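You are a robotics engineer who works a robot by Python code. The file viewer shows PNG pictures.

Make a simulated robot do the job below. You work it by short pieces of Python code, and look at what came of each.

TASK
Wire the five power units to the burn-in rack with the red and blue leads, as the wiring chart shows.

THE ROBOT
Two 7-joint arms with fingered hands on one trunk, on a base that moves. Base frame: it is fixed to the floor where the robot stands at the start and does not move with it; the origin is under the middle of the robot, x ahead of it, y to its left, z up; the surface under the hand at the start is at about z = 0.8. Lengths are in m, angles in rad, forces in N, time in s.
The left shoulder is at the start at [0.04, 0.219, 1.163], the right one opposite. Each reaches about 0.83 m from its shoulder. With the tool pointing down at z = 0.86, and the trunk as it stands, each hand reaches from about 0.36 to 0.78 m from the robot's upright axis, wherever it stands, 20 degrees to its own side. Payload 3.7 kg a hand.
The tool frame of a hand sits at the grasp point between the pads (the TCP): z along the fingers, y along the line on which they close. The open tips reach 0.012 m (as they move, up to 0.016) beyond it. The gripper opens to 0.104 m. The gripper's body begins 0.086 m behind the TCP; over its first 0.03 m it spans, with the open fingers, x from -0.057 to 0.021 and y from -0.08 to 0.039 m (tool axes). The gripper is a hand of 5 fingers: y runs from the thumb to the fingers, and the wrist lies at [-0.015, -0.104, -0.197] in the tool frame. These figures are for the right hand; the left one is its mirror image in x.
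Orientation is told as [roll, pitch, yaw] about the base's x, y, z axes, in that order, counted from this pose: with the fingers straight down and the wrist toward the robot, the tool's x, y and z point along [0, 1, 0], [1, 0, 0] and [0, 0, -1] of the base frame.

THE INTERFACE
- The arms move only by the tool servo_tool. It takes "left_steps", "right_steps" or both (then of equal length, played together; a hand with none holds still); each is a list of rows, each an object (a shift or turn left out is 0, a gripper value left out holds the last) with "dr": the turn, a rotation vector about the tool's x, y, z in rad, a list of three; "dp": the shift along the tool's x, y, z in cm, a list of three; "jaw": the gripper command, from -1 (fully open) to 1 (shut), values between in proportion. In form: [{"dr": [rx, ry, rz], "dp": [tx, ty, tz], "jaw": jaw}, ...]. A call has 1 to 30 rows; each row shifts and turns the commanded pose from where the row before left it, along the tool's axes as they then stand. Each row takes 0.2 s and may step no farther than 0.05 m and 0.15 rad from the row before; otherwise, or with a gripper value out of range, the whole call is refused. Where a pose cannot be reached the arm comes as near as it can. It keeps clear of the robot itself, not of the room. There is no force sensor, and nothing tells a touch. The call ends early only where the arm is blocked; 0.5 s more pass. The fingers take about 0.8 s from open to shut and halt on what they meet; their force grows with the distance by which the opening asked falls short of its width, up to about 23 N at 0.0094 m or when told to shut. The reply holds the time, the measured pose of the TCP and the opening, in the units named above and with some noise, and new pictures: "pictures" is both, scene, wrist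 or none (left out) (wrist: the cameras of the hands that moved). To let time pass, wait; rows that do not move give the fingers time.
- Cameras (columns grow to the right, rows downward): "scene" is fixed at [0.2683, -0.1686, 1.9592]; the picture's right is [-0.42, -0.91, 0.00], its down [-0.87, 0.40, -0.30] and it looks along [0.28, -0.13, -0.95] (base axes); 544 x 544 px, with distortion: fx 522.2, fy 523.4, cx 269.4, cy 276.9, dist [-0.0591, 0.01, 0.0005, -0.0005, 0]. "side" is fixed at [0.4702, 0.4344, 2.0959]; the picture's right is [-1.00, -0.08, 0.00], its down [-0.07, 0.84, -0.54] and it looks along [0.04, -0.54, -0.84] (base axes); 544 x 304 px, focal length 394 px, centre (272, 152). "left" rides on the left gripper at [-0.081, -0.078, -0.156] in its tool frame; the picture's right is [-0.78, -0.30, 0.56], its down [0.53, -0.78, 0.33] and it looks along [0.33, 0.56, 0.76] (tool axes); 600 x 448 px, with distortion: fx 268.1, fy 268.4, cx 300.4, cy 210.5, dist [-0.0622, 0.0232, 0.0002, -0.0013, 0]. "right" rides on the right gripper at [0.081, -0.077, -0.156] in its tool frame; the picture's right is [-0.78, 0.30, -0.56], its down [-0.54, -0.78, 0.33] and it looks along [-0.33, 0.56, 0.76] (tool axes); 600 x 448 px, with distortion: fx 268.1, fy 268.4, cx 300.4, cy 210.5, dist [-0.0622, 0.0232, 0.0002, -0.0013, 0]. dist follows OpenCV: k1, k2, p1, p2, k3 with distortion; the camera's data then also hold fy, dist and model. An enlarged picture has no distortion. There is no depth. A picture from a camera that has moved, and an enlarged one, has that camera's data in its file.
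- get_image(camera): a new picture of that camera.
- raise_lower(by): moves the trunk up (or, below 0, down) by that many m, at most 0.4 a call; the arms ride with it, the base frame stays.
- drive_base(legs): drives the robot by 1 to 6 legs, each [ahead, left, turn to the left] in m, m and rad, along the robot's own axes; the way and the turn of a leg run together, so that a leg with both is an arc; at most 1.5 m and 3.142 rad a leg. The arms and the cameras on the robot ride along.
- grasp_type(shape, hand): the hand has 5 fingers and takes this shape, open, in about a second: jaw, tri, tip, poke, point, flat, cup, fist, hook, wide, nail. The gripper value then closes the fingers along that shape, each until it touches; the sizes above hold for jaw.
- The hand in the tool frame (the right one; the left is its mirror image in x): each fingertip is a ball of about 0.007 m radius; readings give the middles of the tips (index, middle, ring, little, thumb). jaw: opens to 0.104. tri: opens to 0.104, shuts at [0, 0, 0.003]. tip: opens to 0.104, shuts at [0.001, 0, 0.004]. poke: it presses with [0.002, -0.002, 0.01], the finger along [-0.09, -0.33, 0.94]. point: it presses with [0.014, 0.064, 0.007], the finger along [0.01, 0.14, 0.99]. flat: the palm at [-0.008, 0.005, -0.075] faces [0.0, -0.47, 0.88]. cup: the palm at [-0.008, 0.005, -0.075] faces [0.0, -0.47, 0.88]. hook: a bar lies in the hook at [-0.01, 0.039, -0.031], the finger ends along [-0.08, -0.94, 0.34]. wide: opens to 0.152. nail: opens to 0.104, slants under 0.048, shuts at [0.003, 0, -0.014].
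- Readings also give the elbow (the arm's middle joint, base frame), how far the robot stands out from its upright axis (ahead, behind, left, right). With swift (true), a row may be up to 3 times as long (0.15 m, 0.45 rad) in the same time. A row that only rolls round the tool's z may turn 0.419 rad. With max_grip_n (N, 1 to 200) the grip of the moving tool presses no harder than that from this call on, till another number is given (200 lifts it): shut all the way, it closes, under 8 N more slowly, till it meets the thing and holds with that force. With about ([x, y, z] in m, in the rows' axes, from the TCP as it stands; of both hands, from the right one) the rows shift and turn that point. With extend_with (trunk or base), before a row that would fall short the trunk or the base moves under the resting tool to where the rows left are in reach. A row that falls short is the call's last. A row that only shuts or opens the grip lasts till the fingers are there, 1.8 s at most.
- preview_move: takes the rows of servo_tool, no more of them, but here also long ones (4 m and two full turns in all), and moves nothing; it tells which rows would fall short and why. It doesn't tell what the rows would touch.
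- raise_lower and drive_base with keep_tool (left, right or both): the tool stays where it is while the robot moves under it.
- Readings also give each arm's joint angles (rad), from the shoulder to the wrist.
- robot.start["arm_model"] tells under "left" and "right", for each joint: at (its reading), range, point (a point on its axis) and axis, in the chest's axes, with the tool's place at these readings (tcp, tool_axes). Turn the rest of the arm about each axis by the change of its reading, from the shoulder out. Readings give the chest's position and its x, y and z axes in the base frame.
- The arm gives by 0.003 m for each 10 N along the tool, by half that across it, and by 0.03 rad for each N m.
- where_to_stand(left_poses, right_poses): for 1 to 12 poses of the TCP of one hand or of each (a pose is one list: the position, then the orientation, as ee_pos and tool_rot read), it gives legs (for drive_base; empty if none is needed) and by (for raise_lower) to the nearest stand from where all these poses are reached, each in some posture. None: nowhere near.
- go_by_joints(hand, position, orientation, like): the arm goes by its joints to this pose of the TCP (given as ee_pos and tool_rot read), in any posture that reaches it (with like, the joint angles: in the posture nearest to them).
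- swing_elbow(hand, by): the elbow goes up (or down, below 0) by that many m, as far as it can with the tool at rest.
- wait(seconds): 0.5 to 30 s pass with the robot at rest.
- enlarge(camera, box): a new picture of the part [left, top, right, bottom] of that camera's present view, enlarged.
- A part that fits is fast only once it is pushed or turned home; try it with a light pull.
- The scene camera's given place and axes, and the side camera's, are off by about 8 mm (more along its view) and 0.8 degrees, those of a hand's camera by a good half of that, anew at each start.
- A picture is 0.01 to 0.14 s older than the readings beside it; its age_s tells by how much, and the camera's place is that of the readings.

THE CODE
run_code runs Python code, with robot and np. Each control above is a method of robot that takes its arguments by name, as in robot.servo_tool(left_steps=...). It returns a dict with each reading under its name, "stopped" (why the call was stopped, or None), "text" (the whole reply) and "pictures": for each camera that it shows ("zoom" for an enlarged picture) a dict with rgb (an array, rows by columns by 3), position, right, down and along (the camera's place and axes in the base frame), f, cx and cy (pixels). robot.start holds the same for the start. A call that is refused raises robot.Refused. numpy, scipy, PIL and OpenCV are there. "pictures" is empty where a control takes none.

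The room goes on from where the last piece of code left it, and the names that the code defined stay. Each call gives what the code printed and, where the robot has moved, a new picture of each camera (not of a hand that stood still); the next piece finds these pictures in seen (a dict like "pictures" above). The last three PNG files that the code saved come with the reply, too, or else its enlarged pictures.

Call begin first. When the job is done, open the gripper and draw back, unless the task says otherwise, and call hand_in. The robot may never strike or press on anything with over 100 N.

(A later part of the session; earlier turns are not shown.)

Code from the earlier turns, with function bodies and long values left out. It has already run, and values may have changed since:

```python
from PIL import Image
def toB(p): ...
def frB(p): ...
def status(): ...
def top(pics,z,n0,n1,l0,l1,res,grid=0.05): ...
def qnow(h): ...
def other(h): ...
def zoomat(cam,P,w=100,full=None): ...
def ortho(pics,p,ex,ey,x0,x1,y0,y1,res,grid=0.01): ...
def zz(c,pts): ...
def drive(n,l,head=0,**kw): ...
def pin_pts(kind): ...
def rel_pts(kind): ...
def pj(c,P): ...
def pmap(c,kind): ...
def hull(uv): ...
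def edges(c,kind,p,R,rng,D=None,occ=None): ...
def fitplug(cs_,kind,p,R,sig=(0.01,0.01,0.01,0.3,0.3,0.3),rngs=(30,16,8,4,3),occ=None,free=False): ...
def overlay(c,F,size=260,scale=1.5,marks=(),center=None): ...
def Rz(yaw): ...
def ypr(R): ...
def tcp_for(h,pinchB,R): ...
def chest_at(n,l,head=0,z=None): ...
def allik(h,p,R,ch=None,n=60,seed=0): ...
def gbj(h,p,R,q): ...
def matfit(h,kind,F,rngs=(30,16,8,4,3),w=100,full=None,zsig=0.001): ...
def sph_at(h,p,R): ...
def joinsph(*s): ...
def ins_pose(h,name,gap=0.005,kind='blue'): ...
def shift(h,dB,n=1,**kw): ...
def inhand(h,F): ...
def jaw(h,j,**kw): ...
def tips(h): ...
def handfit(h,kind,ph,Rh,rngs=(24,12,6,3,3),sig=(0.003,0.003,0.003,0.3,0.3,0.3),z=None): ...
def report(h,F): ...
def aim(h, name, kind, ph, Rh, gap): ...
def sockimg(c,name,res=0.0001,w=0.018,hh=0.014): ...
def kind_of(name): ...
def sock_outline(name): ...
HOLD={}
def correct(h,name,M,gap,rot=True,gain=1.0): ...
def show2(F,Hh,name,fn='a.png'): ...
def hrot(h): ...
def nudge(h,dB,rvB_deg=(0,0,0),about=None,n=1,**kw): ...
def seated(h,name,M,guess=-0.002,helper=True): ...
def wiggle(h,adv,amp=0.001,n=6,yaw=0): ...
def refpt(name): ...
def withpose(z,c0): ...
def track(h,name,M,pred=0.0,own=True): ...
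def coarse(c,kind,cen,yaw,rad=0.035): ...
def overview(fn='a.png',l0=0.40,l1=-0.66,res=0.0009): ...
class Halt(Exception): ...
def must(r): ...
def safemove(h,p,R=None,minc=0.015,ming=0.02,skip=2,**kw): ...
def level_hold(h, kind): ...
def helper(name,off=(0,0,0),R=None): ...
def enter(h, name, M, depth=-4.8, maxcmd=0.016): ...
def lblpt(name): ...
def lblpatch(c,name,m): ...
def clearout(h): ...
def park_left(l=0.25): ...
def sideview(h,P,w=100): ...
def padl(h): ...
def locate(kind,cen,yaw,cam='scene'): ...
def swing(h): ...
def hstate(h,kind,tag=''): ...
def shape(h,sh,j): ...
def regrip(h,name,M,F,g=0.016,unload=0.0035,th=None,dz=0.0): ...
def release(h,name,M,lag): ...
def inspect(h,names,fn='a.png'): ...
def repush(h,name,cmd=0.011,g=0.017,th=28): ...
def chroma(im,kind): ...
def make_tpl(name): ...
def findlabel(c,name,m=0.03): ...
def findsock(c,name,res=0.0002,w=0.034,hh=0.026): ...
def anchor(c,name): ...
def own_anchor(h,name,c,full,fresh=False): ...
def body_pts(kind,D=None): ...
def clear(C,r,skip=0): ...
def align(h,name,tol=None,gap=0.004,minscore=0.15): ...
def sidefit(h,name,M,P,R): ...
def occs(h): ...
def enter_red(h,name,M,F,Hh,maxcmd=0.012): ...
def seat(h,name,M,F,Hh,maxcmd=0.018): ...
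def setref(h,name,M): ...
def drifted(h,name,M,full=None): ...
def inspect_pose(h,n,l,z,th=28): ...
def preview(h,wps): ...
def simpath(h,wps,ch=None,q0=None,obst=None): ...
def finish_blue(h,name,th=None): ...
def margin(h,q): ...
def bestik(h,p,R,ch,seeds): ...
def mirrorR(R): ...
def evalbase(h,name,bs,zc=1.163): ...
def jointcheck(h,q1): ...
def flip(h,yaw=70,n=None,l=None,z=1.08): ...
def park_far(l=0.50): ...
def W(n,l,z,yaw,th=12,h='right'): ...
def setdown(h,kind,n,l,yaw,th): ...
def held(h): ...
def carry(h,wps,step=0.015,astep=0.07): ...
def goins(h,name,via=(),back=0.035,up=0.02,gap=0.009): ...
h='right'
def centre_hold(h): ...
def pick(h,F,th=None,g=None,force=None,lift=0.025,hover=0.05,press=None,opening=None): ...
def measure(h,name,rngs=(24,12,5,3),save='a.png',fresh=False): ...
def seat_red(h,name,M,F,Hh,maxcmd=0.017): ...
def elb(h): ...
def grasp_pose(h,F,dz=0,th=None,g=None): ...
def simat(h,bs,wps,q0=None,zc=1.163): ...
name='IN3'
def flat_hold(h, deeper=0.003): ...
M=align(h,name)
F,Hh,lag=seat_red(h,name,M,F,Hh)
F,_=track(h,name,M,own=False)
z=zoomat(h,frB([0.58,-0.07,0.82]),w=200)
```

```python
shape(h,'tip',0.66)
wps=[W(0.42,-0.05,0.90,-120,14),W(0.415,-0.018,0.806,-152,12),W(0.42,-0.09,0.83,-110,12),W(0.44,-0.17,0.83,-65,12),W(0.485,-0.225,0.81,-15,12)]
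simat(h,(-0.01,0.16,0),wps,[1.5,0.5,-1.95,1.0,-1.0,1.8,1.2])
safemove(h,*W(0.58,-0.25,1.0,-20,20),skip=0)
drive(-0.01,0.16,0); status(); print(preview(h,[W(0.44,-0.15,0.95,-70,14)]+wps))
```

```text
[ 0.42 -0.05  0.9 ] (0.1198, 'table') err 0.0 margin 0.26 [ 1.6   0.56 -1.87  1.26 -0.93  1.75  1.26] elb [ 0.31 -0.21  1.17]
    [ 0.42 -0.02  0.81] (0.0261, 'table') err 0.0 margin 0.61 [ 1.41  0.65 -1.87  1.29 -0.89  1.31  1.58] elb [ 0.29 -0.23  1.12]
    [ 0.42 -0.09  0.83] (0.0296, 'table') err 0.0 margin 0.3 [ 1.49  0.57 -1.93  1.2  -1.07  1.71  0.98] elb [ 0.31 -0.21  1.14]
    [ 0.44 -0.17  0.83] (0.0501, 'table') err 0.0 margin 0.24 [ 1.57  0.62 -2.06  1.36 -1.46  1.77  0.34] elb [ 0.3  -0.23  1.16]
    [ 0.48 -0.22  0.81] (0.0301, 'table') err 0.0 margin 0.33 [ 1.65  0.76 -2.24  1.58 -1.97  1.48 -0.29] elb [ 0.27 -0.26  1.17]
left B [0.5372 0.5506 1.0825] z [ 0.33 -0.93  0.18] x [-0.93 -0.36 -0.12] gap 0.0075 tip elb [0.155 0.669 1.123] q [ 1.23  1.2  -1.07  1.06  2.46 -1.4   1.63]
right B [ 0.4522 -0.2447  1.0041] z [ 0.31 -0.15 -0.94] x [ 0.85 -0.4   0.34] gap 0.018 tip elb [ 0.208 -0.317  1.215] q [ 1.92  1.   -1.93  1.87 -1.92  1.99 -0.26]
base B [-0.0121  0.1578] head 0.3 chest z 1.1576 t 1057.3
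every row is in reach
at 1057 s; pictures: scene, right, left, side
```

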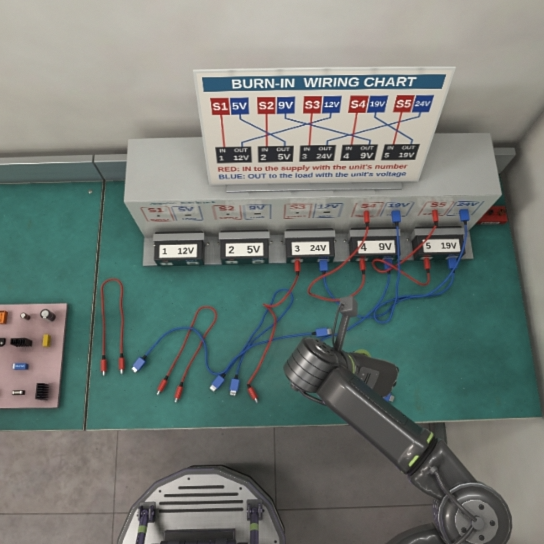

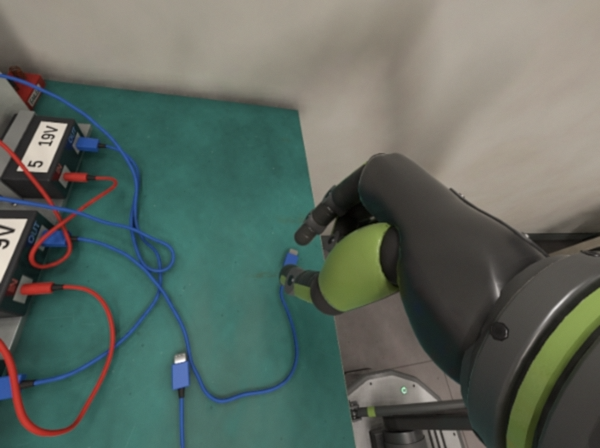

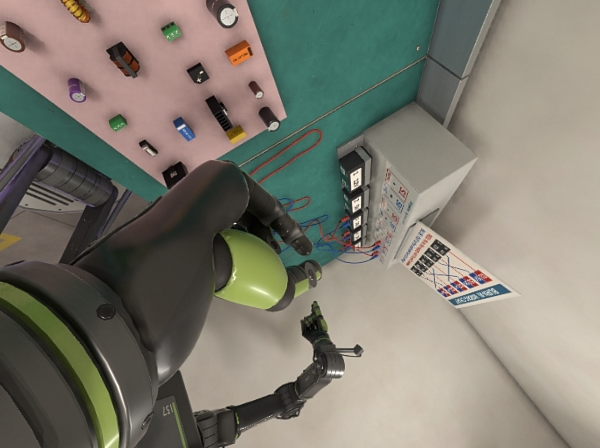

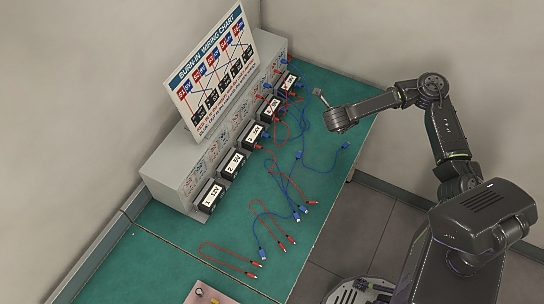

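```python
F=locate('red',[0.415,-0.018],-152)
safemove(h,*W(0.44,-0.15,0.95,-70,14),skip=0); safemove(h,*grasp_pose(h,F,0.08,12),skip=0)
H=pick(h,F,th=12,force=4,opening=0.66,lift=0.016); print(tips(h))
carry(h,[W(0.41,-0.08,0.824,-115,12),W(0.425,-0.16,0.824,-70,12),W(0.46,-0.21,0.822,-35,12)],step=0.012,astep=0.07)
setdown(h,'red',0.487,-0.228,-15,12)
z=zoomat(h,frB([0.48,-0.21,0.805]),w=260); Image.fromarray(top([z],0.806,0.40,0.58,-0.12,-0.31,0.0003,0.05)).save('b.png')
```

```text
located [ 0.4063 -0.0233  0.8058] [-152.3   -0.1    0. ] [58] [0.08]
mat fit [ 0.4056 -0.0255  0.8067] [-152.2    0.1   -0. ] [102] [0.27]
mat fit [ 0.4048 -0.0248  0.8063] [-151.9   -0.3   -0. ] [119] [0.4]
pad-shoulder in plug axes [-12.3  -0.9   1.7] pad z 0.8083
plug [ 0.4036 -0.0264  0.82  ] ypr [-151.    -0.5   -0.1] n [60] [0.25] idx in plug [-13.7  -9.    1.5] thumb [-14.3  12.4   1.1] gap 0.0035
gap 0.0035 idx [0.0007 0.0072 0.004 ] th [-0.0002 -0.0142  0.0042]
at 1081 s; pictures: scene, right, side, a.png, b.png
```

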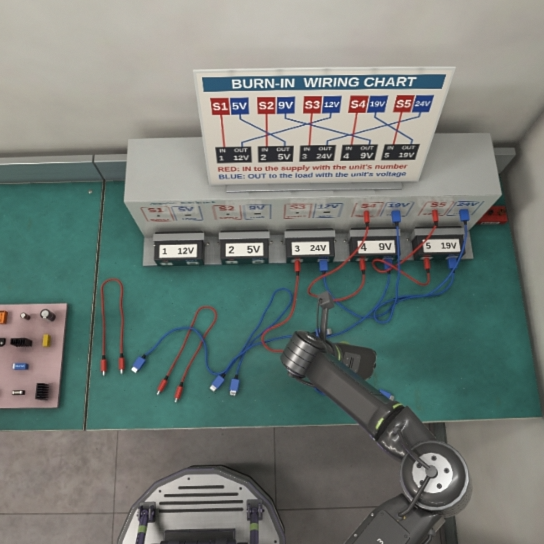

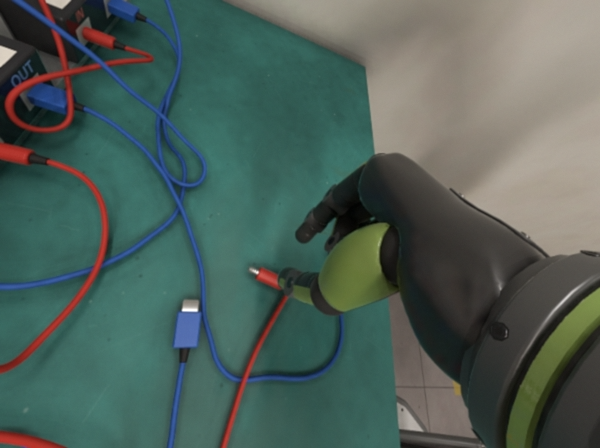

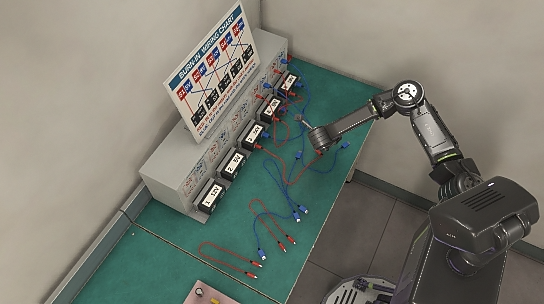

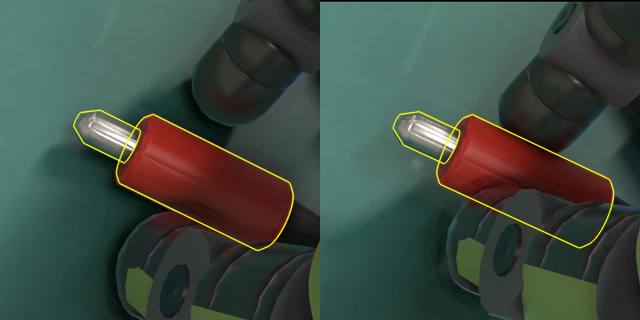

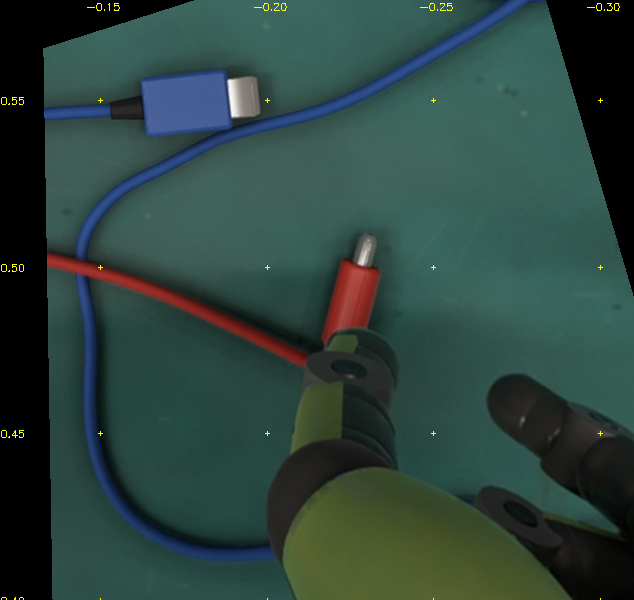

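```python
F=locate('red',[0.488,-0.226],-17,'right')
must(nudge(h,[0,0,0.11],n=3)); shape(h,'nail',0.62)
drive(0.087,0.11,4,keep_tool='right'); status()
H=pick(h,F,th=20,force=5,press=0.0018,g=0.0135,opening=0.62); print(tips(h))
```

```text
located [ 0.5034 -0.2291  0.8058] [-14.4   0.    0. ] [64] [0.07]
left B [0.6094 0.5381 1.0807] z [ 0.4  -0.9   0.18] x [-0.9  -0.42 -0.12] gap 0.0075 tip elb [0.218 0.63  1.128] q [ 1.21  1.2  -1.06  1.06  2.46 -1.39  1.62]
right B [ 0.4863 -0.2287  0.9851] z [ 0.2  -0.05 -0.98] x [ 0.95 -0.25  0.21] gap 0.019 nail elb [ 0.315 -0.367  1.23 ] q [ 2.03  1.07 -2.07  2.18 -1.76  1.98 -0.16]
base B [0.0872 0.1096] head 3.9 chest z 1.1642 t 1089.8
mat fit [ 0.4998 -0.228   0.8075] [-14.8   0.   -0. ] [115] [0.29]
mat fit [ 0.5013 -0.2292  0.8059] [-14.3  -0.2  -0. ] [113] [0.15]
pad-shoulder in plug axes [-12.8   0.9   3.1] pad z 0.8087
plug [ 0.4998 -0.2278  0.8281] ypr [-11.8  -0.5  -0.1] n [74] [0.47] idx in plug [-12.8  -9.    3.2] thumb [-13.1  13.3   4.2] gap 0.0078
gap 0.0078 idx [ 0.003   0.0097 -0.0143] th [ 0.0022 -0.0125 -0.0157]
at 1096 s; pictures: scene, right, left, side, a.png
```

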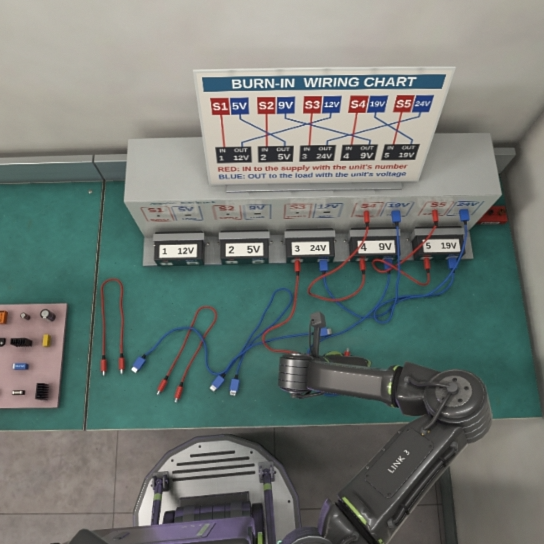

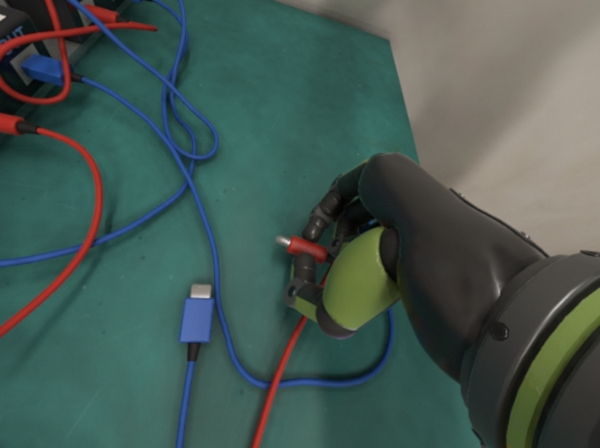

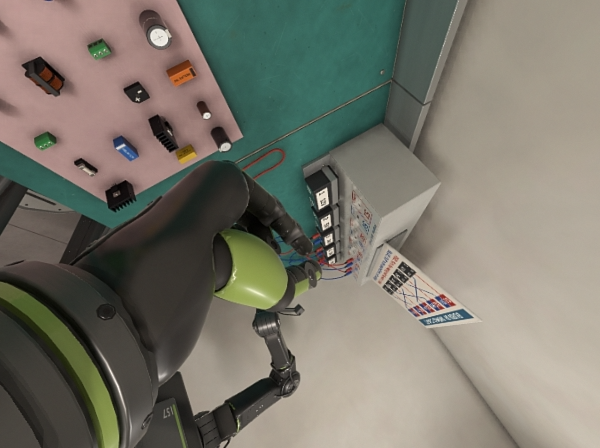

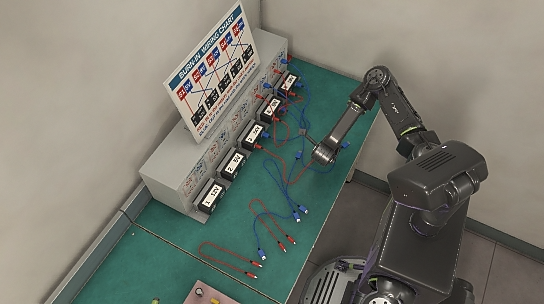

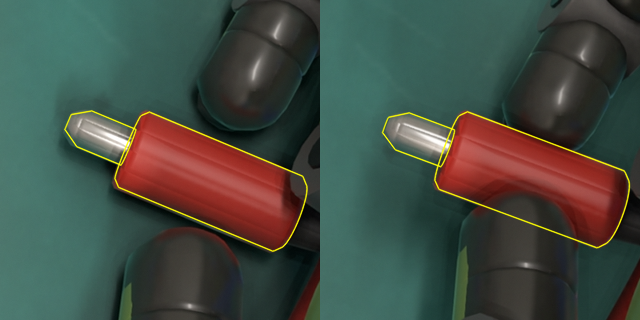

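```python
name='S3'
carry(h,[W(0.48,-0.31,0.85,-20,20),W(0.56,-0.27,0.92,-8,20),W(0.66,-0.17,0.955,0,20)],step=0.015,astep=0.06)
H=handfit(h,'red',*HOLD[h],sig=(0.002,0.002,0.001,0.03,0.05,0.15)); HOLD[h]=inhand(h,H); report(h,H); flat_hold(h)
goins(h,name,up=0.005,gap=0.018)
helper(name,off=[-0.025,0,0])
M=align(h,name,gap=0.016)
```

```text
plug [ 0.673  -0.1688  0.9505] ypr [ 3.  -3.1  0.1] n [73] [0.51] idx in plug [-12.4 -12.4   3. ] thumb [-12.4   9.8   4. ] gap 0.0078
anchor score 0.63 [ 0.4  1.5 -0.6]
plug [ 0.7615 -0.1237  0.9275] ypr [ 0.1 -0.9  0.2] n [64] [0.59] idx in plug [-12.5  -9.7   5.2] thumb [-12.6  12.5   6.2] gap 0.0078
S3  tip [-14.41  -0.6    0.95] ypr [-0.7 -1.9  0.3] n [55, 36] [0.72, 0.64] shifts [-0.6  1.3 -0.6] [-1.5  0.5 -1.9] [0.39, 0.26] ph [16.1 -2.  -7.1]
S3  tip [-17.38   0.01   0.28] ypr [-0.4 -1.6  0.3] n [75, 27] [0.75, 0.22] shifts [ 0.3 -0.1  0.1] [-1.4  0.4 -1.6] [0.58, 0.24] ph [13.3 -1.9 -7.5]
at 1110 s; pictures: scene, right, left, side, a.png
```

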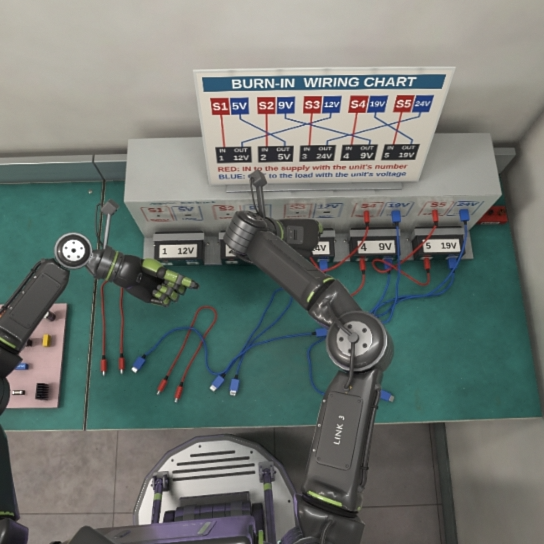

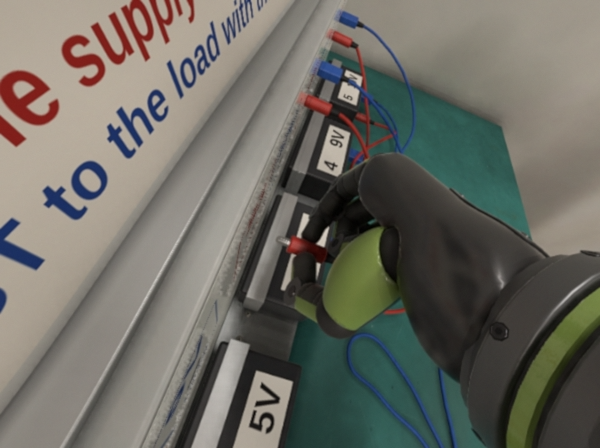

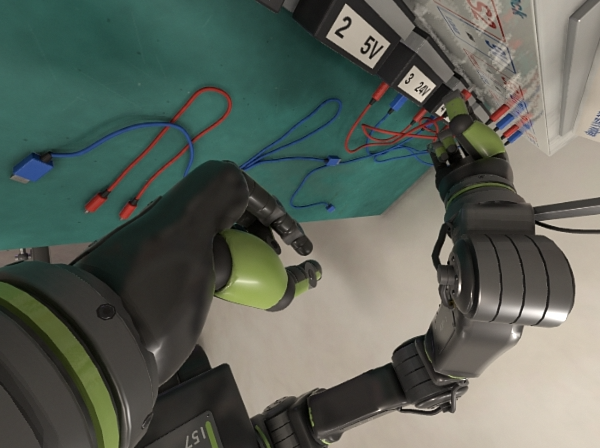

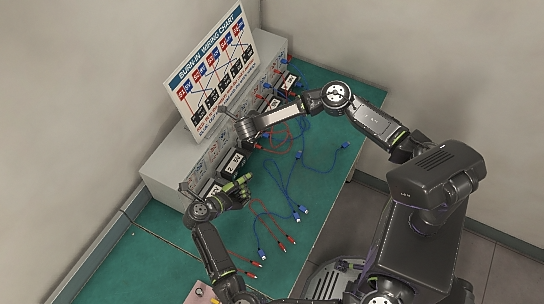

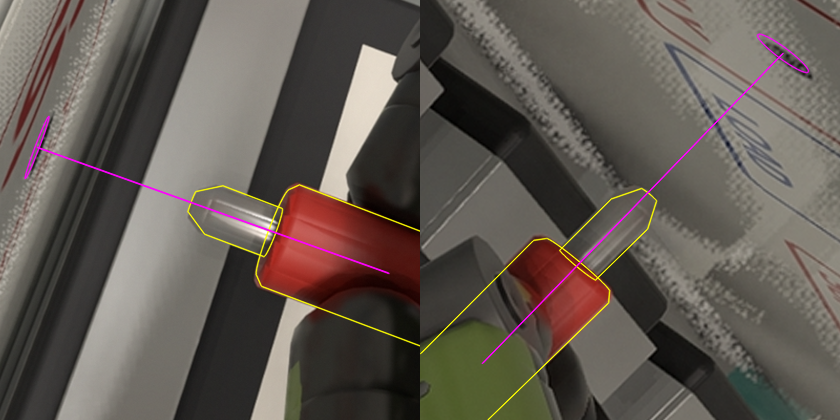

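```python
def approach_red(h,name,M):
    d=-M['tip'][0]-0.003; nudge(h,[d,-0.7*M['tip'][1],0],n=4); F,Hh=track(h,name,M,d); show2(F,Hh,name,'b.png')
    if abs(F['sh'][2])>0.9: nudge(h,[0,0,-0.0007*F['sh'][2]]); F,Hh=track(h,name,M)
    return F,Hh
F,Hh=approach_red(h,name,M); F,Hh=enter_red(h,name,M,F,Hh)
```

```text
sh [-12.1   0.1   0.2] pitch -1.5 [25] drift [-0.  -0.   0.1] | own yaw 0.2 pad-sh [-13.1  -0.1   2.1] [85] | tcp [ 763.9 -122.8  916.9] gap 0.0078
  sh [-8.2  0.1  0.2] pitch -6.2 [26] drift [-0.1 -0.1  0.1] | own yaw -2.5 pad-sh [-12.4  -0.7   2. ] [84] | tcp [ 767.3 -123.3  916. ] gap 0.0067
  sh [-8.   0.2  0.4] pitch -5.6 [29] drift [-0.1 -0.1  0.2] | own yaw -1.5 pad-sh [-14.6   0.2   1.5] [56] | tcp [ 766.8 -123.6  916.2] gap 0.0055
  sh [-7.5  0.2  0.5] pitch -4.6 [27] drift [-0.2 -0.1  0.1] | own yaw -0.4 pad-sh [-12.6  -1.    1.3] [75] | tcp [ 768.9 -124.5  916.9] gap 0.0051
  sh [-5.9  0.2 -0.3] pitch -2.6 [9] drift [-0.3 -0.2  0.3] | own yaw -0.6 pad-sh [-11.3  -1.4   1.6] [71] | tcp [ 772.2 -123.8  917.7] gap 0.0051
  sh [-5.4  0.2  0.1] pitch -3.3 [21] drift [-0.5 -0.3  0.4] | own yaw -0.0 pad-sh [-12.1  -2.2   1.6] [67] | tcp [ 771.  -124.4  917.6] gap 0.0051
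  sh [-4.6  0.2  0.9] pitch -4.1 [17] drift [-0.6 -0.4  0.6] | own yaw 1.4 pad-sh [-10.5  -0.8   1.4] [52] | tcp [ 773.6 -122.9  916.7] gap 0.0051
at 1115 s; pictures: scene, right, side, b.png, a.png
```

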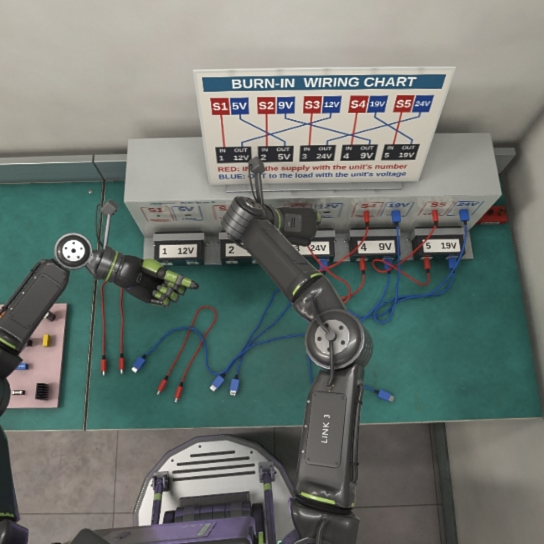

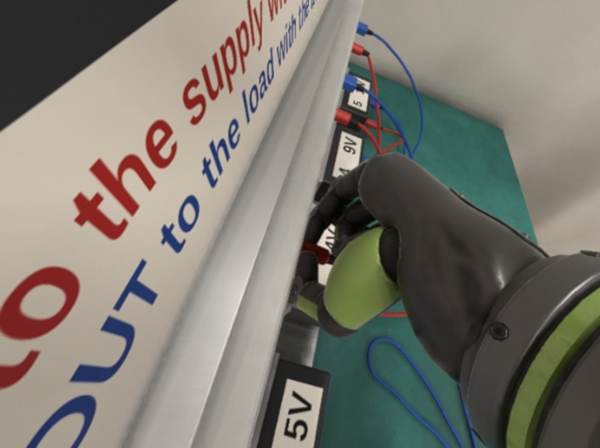

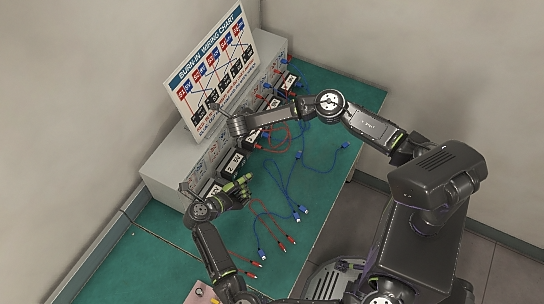

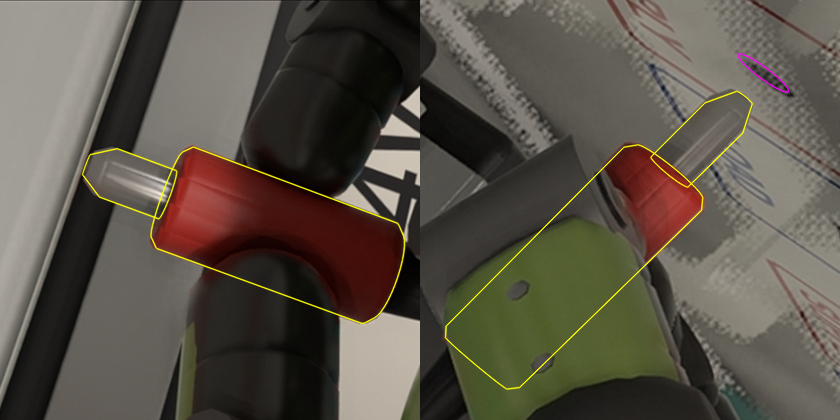

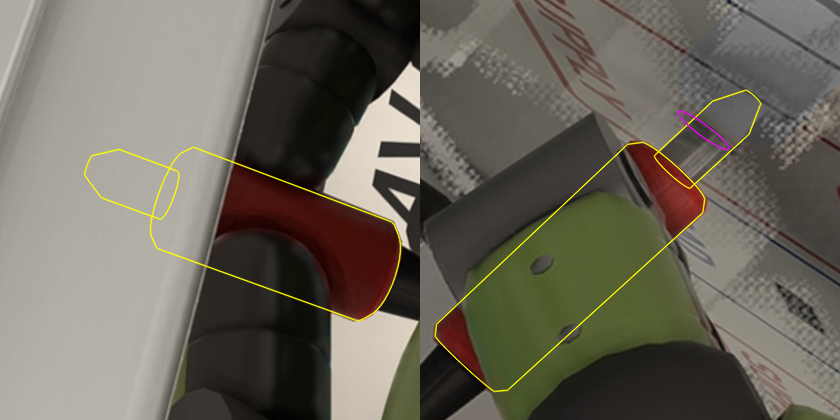

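```python
F,Hh=regrip(h,name,M,F,g=0.0165,unload=0.003,th=21,dz=0.0036+toB(M['d0'])[2]); print(tips(h))
F,Hh,lag=seat_red(h,name,M,F,Hh)
if F['sh'][0]<-1.2: raise Halt('not seated')
release(h,name,M,lag); F,_=track(h,name,M,own=False); clearout(h)
must(nudge('left',[-0.03,0.08,0.04],n=3))
inspect_pose(h,0.75,-0.09,1.17); inspect(h,['S3','IN3','S4'])
```

```text
sh [-4.5  0.3  1. ] pitch -3.5 [51] drift [-0.5 -0.5  0.8] | own yaw -3.7 pad-sh [-19.1  -0.1   2. ] [115] | tcp [ 765.2 -123.6  916.2] gap 0.0235
  sh [-4.5  0.4  0.9] pitch -3.6 [63] drift [-0.3 -0.4  0.6] | own yaw -3.1 pad-sh [-19.9   0.9   1.6] [50] | tcp [ 764.7 -122.9  915. ] gap 0.0072
gap 0.0072 idx [ 0.0036  0.009  -0.0141] th [ 0.0028 -0.0118 -0.016 ]
  sh [-4.5  0.5  1.2] pitch -3.6 [54] drift [-0.9 -0.8  1.2] | own yaw -3.1 pad-sh [-17.4   1.    0.8] [72] | tcp [ 767.2 -123.1  915.4] gap 0.0056
  sh [-4.1  0.5  1.5] pitch -3.3 [47] drift [-1.2 -1.   1.4] | own yaw -1.7 pad-sh [-15.9  -2.3   0.7] [78] | tcp [ 767.8 -124.8  916.6] gap 0.0056
  sh [-0.5  0.5  1.5] pitch -2.6 [40] drift [-0.7 -0.7  1. ] | own yaw -2.0 pad-sh [-16.6  -0.5   0.2] [45] | tcp [ 772.2 -122.8  915.8] gap 0.0056
  sh [-0.2  0.5  1.7] pitch -2.4 [38] drift [-1.3 -1.1  1.6] | own yaw -1.5 pad-sh [-16.5   0.1   0.1] [35] | tcp [ 772.6 -122.7  915.9] gap 0.0056
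   (label lost)
  sh [ 0.8  0.6 -0.4] pitch -2.5 [36] drift [0. 0. 0.] | own yaw -0.5 pad-sh [-16.7  -0.5   0. ] [30] | tcp [ 773.4 -124.2  916.3] gap 0.0056
cmd 0.013 lag 8.5 gap 0.0056 idx [ 0.0036  0.009  -0.0141] th [ 0.0005 -0.0113 -0.0165]
  sh [-0.2  0.6  1.5] pitch -1.8 [38] drift [-0.6 -0.6  0.9]  | tcp [ 770.  -124.1  918.6] gap 0.0247
camera at [ 0.7499 -0.0858  1.1689]
at 1129 s; pictures: scene, right, left, side, b.png, a.png
```

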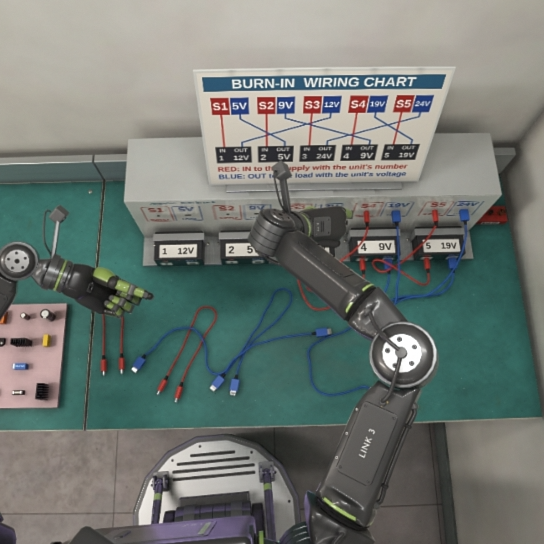

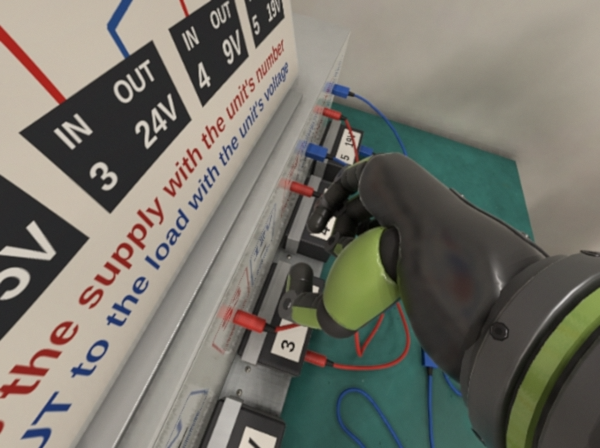

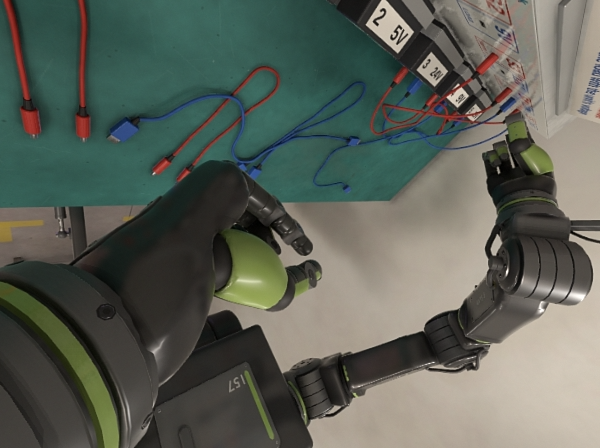

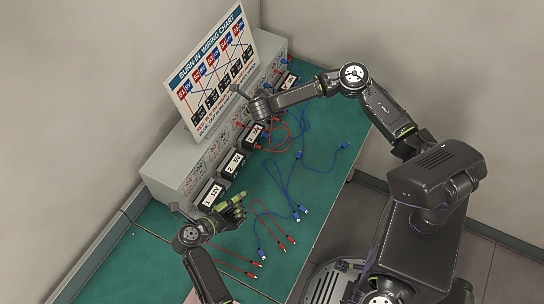

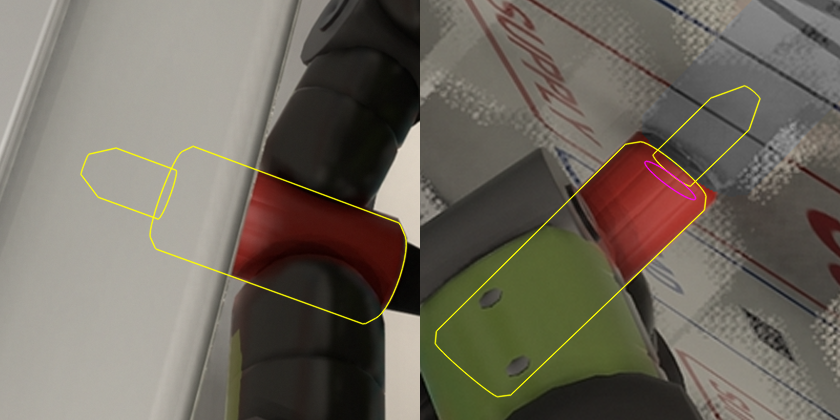

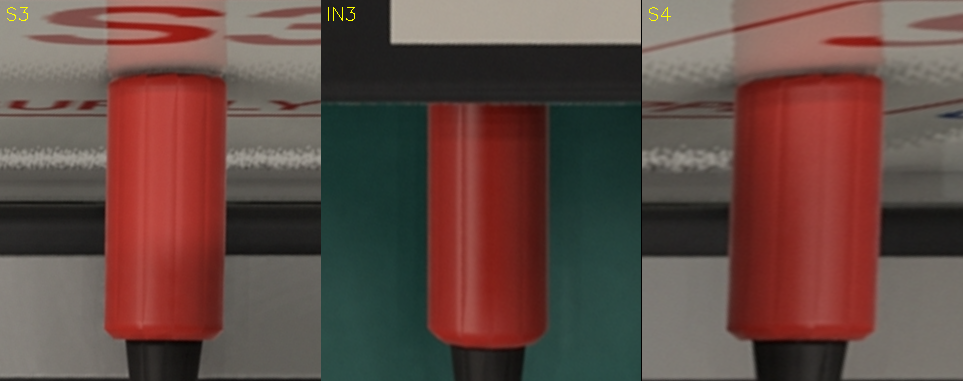

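```python
park_far(0.58)
safemove(h,*W(0.60,-0.15,1.03,10,25),skip=0); shape(h,'tip',0.5); TH=27
F=locate('blue',[0.487,0.233],143)
wps=[W(0.52,0.1,0.96,70,27),grasp_pose(h,F,0.06,27),grasp_pose(h,F,0,27),W(0.55,0.15,0.89,80,27),W(0.64,0.0,0.87,10,27),W(0.695,-0.035,0.83,-2,27)]
print(preview(h,wps)); simpath(h,wps)
for bs in[(0.03,0.2,0),(0.0,0.15,5),(0.05,0.1,5)]:
    print(bs); simat(h,bs,wps,qnow(h))
print(evalbase(h,'OUT2',(0.087,0.11,4)))
```

```text
located [0.4781 0.2401 0.8048] [146.6   0.1  -0. ] [72] [0.08]
every row is in reach
    [0.52 0.1  0.96] (0.1754, 'table') 0.34 0.0 [ 1.82  0.57 -1.96  2.31 -2.39  1.35 -0.62]
    [0.49 0.23 0.87] (0.0832, 'table') 0.32 0.0001 [ 1.93  0.06 -2.52  1.66 -2.25 -0.2  -1.49]
    [0.49 0.23 0.81] (0.0232, 'table') 0.33 0.0 [ 1.74  0.07 -2.48  1.56 -2.29 -0.15 -1.59]
    [0.55 0.15 0.89] (0.0307, 'table') 0.33 0.0001 [ 1.43  0.52 -1.79  2.06 -2.61  1.23 -0.93]
    [ 0.64 -0.    0.87] (0.081, 'units') 0.35 0.0 [ 1.3   0.42 -1.62  1.68 -2.47  1.89 -0.3 ]
    [ 0.69 -0.03  0.83] (0.0127, 'units') 0.43 0.0 [ 1.26  0.33 -1.61  1.29 -2.48  1.78 -0.31]
(0.03, 0.2, 0)
    [0.52 0.1  0.96] (0.1754, 'table') err 0.0002 margin 0.17 [ 1.84  0.79 -2.01  2.17 -2.37  1.05 -0.95] elb [ 0.3  -0.23  1.22]
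    [0.49 0.23 0.87] (0.0832, 'table') err 0.0028 margin 0.05 [ 1.87  0.2  -2.52  1.49 -2.81 -0.43 -1.12] elb [ 0.37 -0.07  1.24]
    [0.49 0.23 0.81] (0.0232, 'table') err 0.0011 margin 0.05 [ 1.71  0.18 -2.51  1.38 -2.81 -0.41 -1.2 ] elb [ 0.38 -0.06  1.19]
    [0.55 0.15 0.89] (0.0307, 'table') err 0.0 margin 0.29 [ 1.83  0.53 -2.26  1.93 -2.54  0.73 -0.81] elb [ 0.35 -0.16  1.22]
    [ 0.64 -0.    0.87] (0.081, 'units') err 0.0 margin 0.43 [ 1.67  0.4  -2.14  1.49 -2.16  1.4  -0.29] elb [ 0.37 -0.12  1.18]
    [ 0.69 -0.03  0.83] (0.0127, 'units') err 0.0001 margin 0.45 [ 1.51  0.25 -2.12  1.   -2.08  1.34 -0.39] elb [ 0.38 -0.08  1.14]
(0.0, 0.15, 5)
    [0.52 0.1  0.96] (0.1754, 'table') err 0.0003 margin 0.21 [ 1.83  0.72 -1.99  2.09 -2.35  1.1  -0.89] elb [ 0.32 -0.24  1.22]
    [0.49 0.23 0.87] (0.0832, 'table') err 0.0908 margin 0.05 [ 1.3   0.57 -1.59  1.44 -1.42  0.73 -2.95] elb [ 0.32 -0.18  1.02]
    [0.49 0.23 0.81] (0.0232, 'table') err 0.1004 margin 0.05 [ 1.21  0.54 -1.59  1.38 -1.52  0.65 -2.95] elb [ 0.31 -0.16  0.99]
    [0.55 0.15 0.89] (0.0307, 'table') err 0.0651 margin 0.34 [ 1.43  0.62 -1.73  1.83 -2.49  1.   -1.18] elb [ 0.34 -0.21  1.12]
    [ 0.64 -0.    0.87] (0.081, 'units') err 0.0 margin 0.34 [ 1.34  0.44 -1.61  1.37 -2.48  1.67 -0.51] elb [ 0.36 -0.15  1.1 ]
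    [ 0.69 -0.03  0.83] (0.0127, 'units') err 0.0001 margin 0.39 [ 1.29  0.24 -1.6   0.83 -2.47  1.52 -0.56] elb [ 0.36 -0.09  1.08]
(0.05, 0.1, 5)
    [0.52 0.1  0.96] (0.1754, 'table') err 0.0001 margin 0.16 [ 1.82  0.56 -1.96  2.19 -2.36  1.27 -0.7 ] elb [ 0.39 -0.24  1.23]
    [0.49 0.23 0.87] (0.0832, 'table') err 0.0003 margin 0.06 [ 1.88  0.06 -2.5   1.51 -2.63 -0.28 -1.12] elb [ 0.42 -0.09  1.25]
    [0.49 0.23 0.81] (0.0232, 'table') err 0.0 margin 0.08 [ 1.71  0.06 -2.48  1.4  -2.66 -0.24 -1.2 ] elb [ 0.43 -0.09  1.19]
    [0.55 0.15 0.89] (0.0307, 'table') err 0.0 margin 0.29 [ 1.72  0.4  -2.1   1.94 -2.51  0.99 -0.73] elb [ 0.41 -0.19  1.2 ]
    [ 0.64 -0.    0.87] (0.081, 'units') err 0.0 margin 0.38 [ 1.58  0.32 -1.99  1.52 -2.17  1.62 -0.18] elb [ 0.42 -0.17  1.16]
    [ 0.69 -0.03  0.83] (0.0127, 'units') err 0.0 margin 0.46 [ 1.47  0.21 -1.99  1.08 -2.13  1.55 -0.25] elb [ 0.42 -0.13  1.12]
(0.38, 0.56)
at 1137 s; pictures: scene, right, left, side, 2928_zoom.png
```

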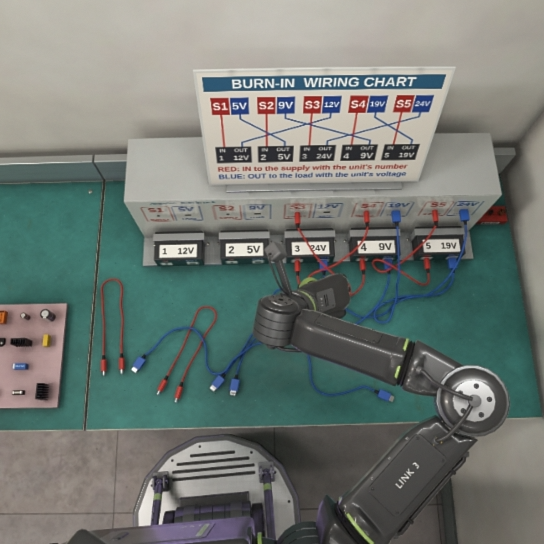

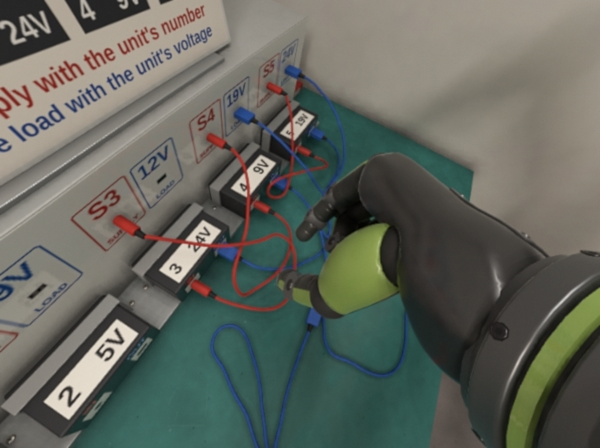

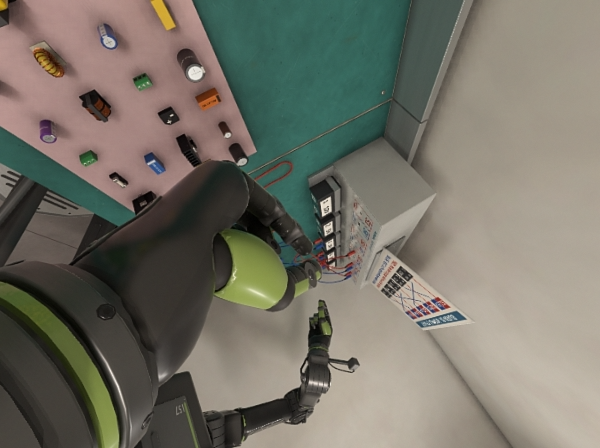

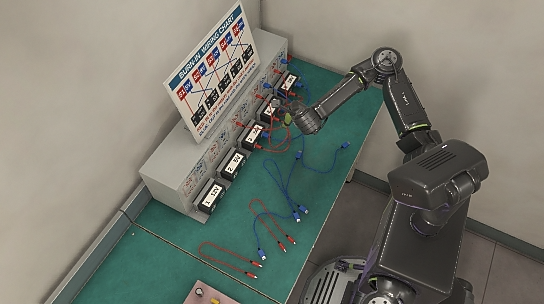

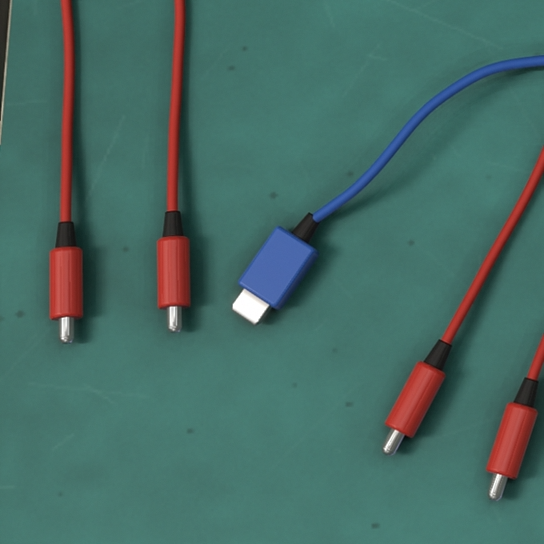

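```python
safemove(h,*W(0.52,0.1,0.96,70,27),skip=0); safemove(h,*grasp_pose(h,F,0.06,27),skip=0,astep=0.08,step=0.02); status()
H=pick(h,F,th=27); print(tips(h)); status()
print(preview(h,[W(0.53,0.19,0.89,100,27),W(0.60,0.09,0.92,50,27),W(0.65,0.0,0.89,10,27),W(0.695,-0.035,0.83,-2,27)]))
```

```text
left B [0.5968 0.5826 1.0835] z [ 0.41 -0.9   0.17] x [-0.89 -0.43 -0.12] gap 0.0075 tip elb [0.221 0.627 1.131] q [ 1.25  1.2  -1.08  0.91  2.45 -1.51  1.56]
right B [0.4907 0.2328 0.8708] z [-0.38  0.25 -0.89] x [-0.74  0.5   0.46] gap 0.0255 tip elb [ 0.443 -0.089  1.266] q [ 1.95  0.04 -2.53  1.68 -2.18 -0.21 -1.54]
base B [0.0872 0.1096] head 3.9 chest z 1.1619 t 1144.7
mat fit [0.477  0.2395 0.8051] [146.3   0.2  -0.6] [135] [0.2]
mat fit [0.477  0.2379 0.8053] [146.3   0.4  -0.5] [138] [0.18]
pad-shoulder in plug axes [-13.8   0.9   4.1] pad z 0.8098
plug [0.475  0.2344 0.8269] ypr [153.5  -0.1  -1.1] n [87] [0.19] idx in plug [-11.6 -11.6   2.8] thumb [-8.9 16.5  5.8] gap 0.0105
gap 0.0105 idx [0.0008 0.011  0.006 ] th [ 0.0012 -0.0173  0.0034]
left B [0.5958 0.5832 1.0821] z [ 0.41 -0.9   0.17] x [-0.89 -0.43 -0.12] gap 0.0075 tip elb [0.221 0.627 1.131] q [ 1.25  1.2  -1.08  0.91  2.45 -1.51  1.56]
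right B [0.4873 0.2285 0.8349] z [-0.38  0.25 -0.89] x [-0.74  0.49  0.45] gap 0.0105 tip elb [ 0.452 -0.097  1.23 ] q [ 1.83  0.08 -2.49  1.64 -2.2  -0.15 -1.63]
base B [0.0872 0.1096] head 3.9 chest z 1.1624 t 1150.9
every row is in reach
at 1151 s; pictures: scene, right, side, a.png
```

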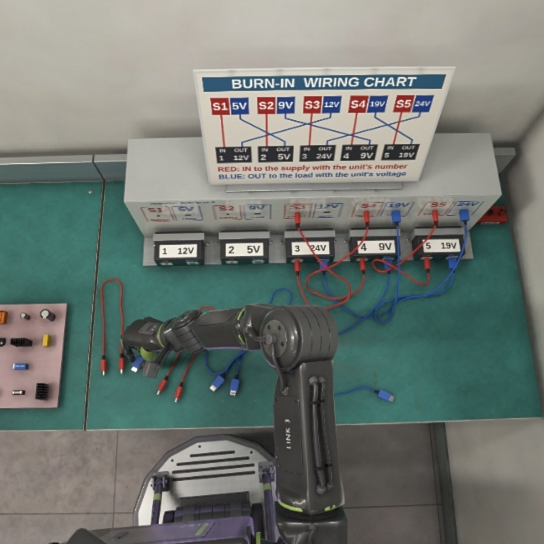

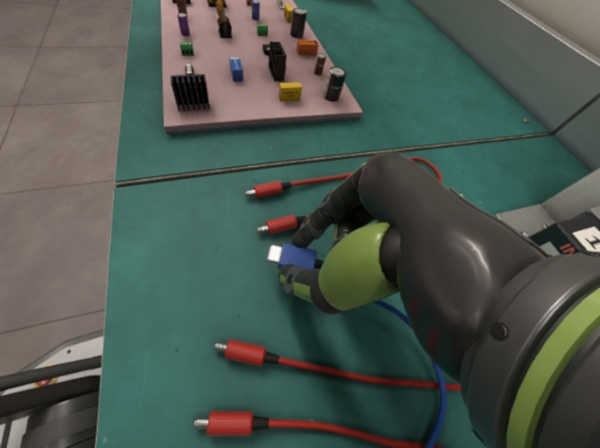

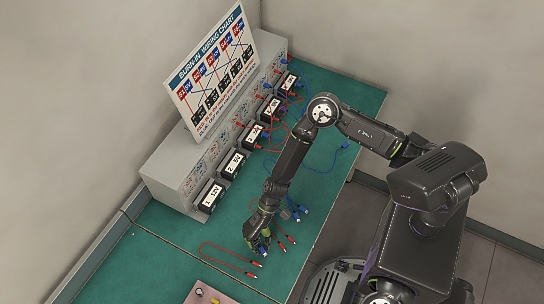

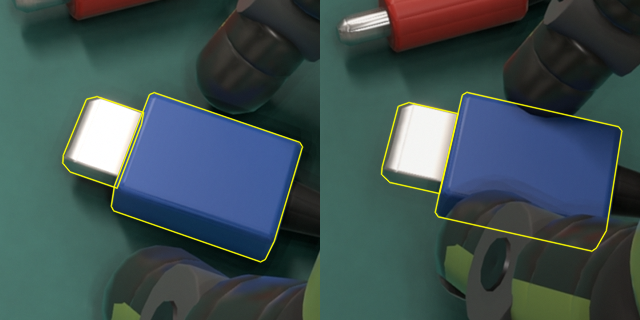

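```python
carry(h,[W(0.53,0.19,0.89,100,27),W(0.57,0.07,0.98,45,27),W(0.56,-0.12,1.07,0,27)],step=0.025,astep=0.09); status()
Image.fromarray(zoomat('side',frB([0.52,-0.03,0.82]),w=130)['rgb']).save('b.png')
carry(h,[W(0.58,-0.07,0.94,-3,27),W(0.65,-0.04,0.87,-5,27)],step=0.02,astep=0.09)
H=handfit(h,'blue',*HOLD[h],rngs=(40,24,12,6,3),sig=(0.002,0.002,0.001,0.1,0.05,0.15)); HOLD[h]=inhand(h,H); report(h,H)
Image.fromarray(overlay(H['cams'][0],H,440,1.0)).save('a.png')
```

```text
left B [0.5955 0.5831 1.0821] z [ 0.41 -0.9   0.17] x [-0.89 -0.43 -0.12] gap 0.0075 tip elb [0.222 0.628 1.13 ] q [ 1.25  1.2  -1.08  0.9   2.45 -1.51  1.55]
right B [ 0.5603 -0.1192  1.074 ] z [ 0.46 -0.   -0.89] x [ 0.89 -0.    0.46] gap 0.0107 tip elb [ 0.357 -0.283  1.32 ] q [ 2.27  0.7  -2.11  2.13 -1.71  1.82 -0.11]
base B [0.0872 0.1096] head 3.9 chest z 1.1631 t 1158.3
plug [ 0.664  -0.0402  0.8647] ypr [-1.2 -1.2 -4.6] n [95] [0.22] idx in plug [-11.9 -12.7   1.9] thumb [-11.5  13.2   6.8] gap 0.0107
at 1163 s; pictures: scene, right, side, b.png, a.png
```

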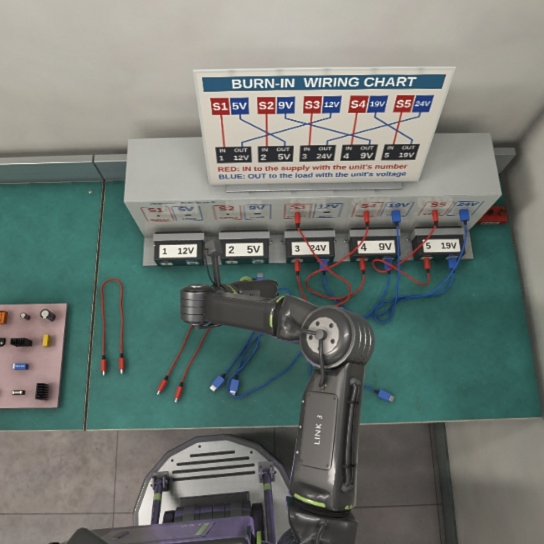

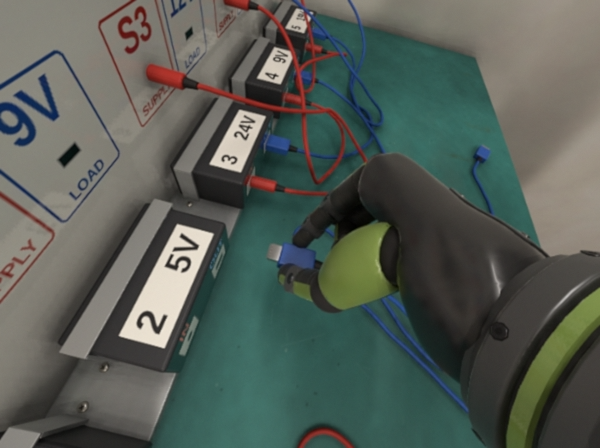

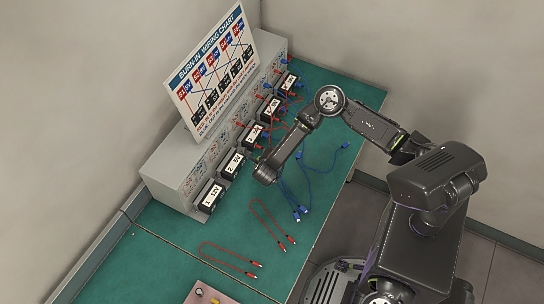

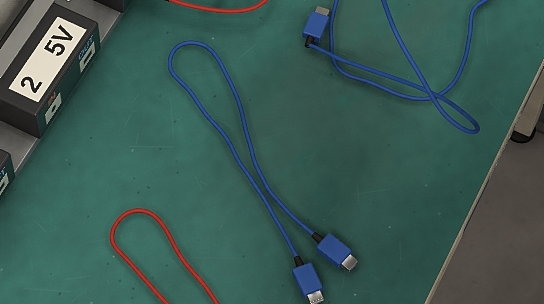

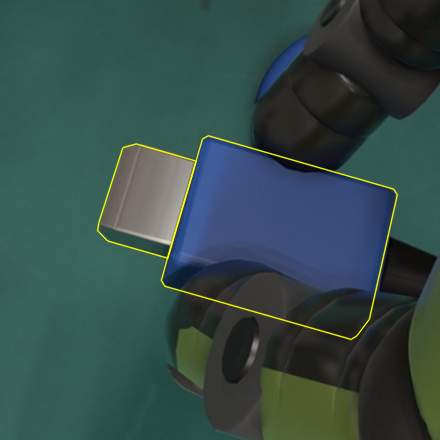

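```python
name='OUT2'
goins(h,name,back=0.025,up=0.015)
helper(name)
M=align(h,name)
```

```text
anchor score 0.81 [-0.2  1.4 -0.6]
plug [ 0.6924 -0.0367  0.8267] ypr [ 0.1  0.6 -0.3] n [83] [0.22] idx in plug [-10.7 -10.8   2.6] thumb [-10.3  15.4   5.4] gap 0.0107
OUT2  tip [-8.43 -1.36 -2.32] ypr [-1.1  1.2  0.2] n [80, 49] [0.28, 0.35] shifts [-0.8  2.2 -1. ] [-1.   1.  -2.8] [0.33, 0.39] ph [ 9.5 -0.4 13.6]
OUT2  tip [-4.85  0.46  0.25] ypr [-1.1  0.8  0.7] n [84, 52] [0.32, 0.33] shifts [-0.3  2.1 -1. ] [-0.9  1.  -2.6] [0.5, 0.34] ph [ 9.2 -0.8 13.3]
at 1169 s; pictures: scene, right, left, side, a.png
```

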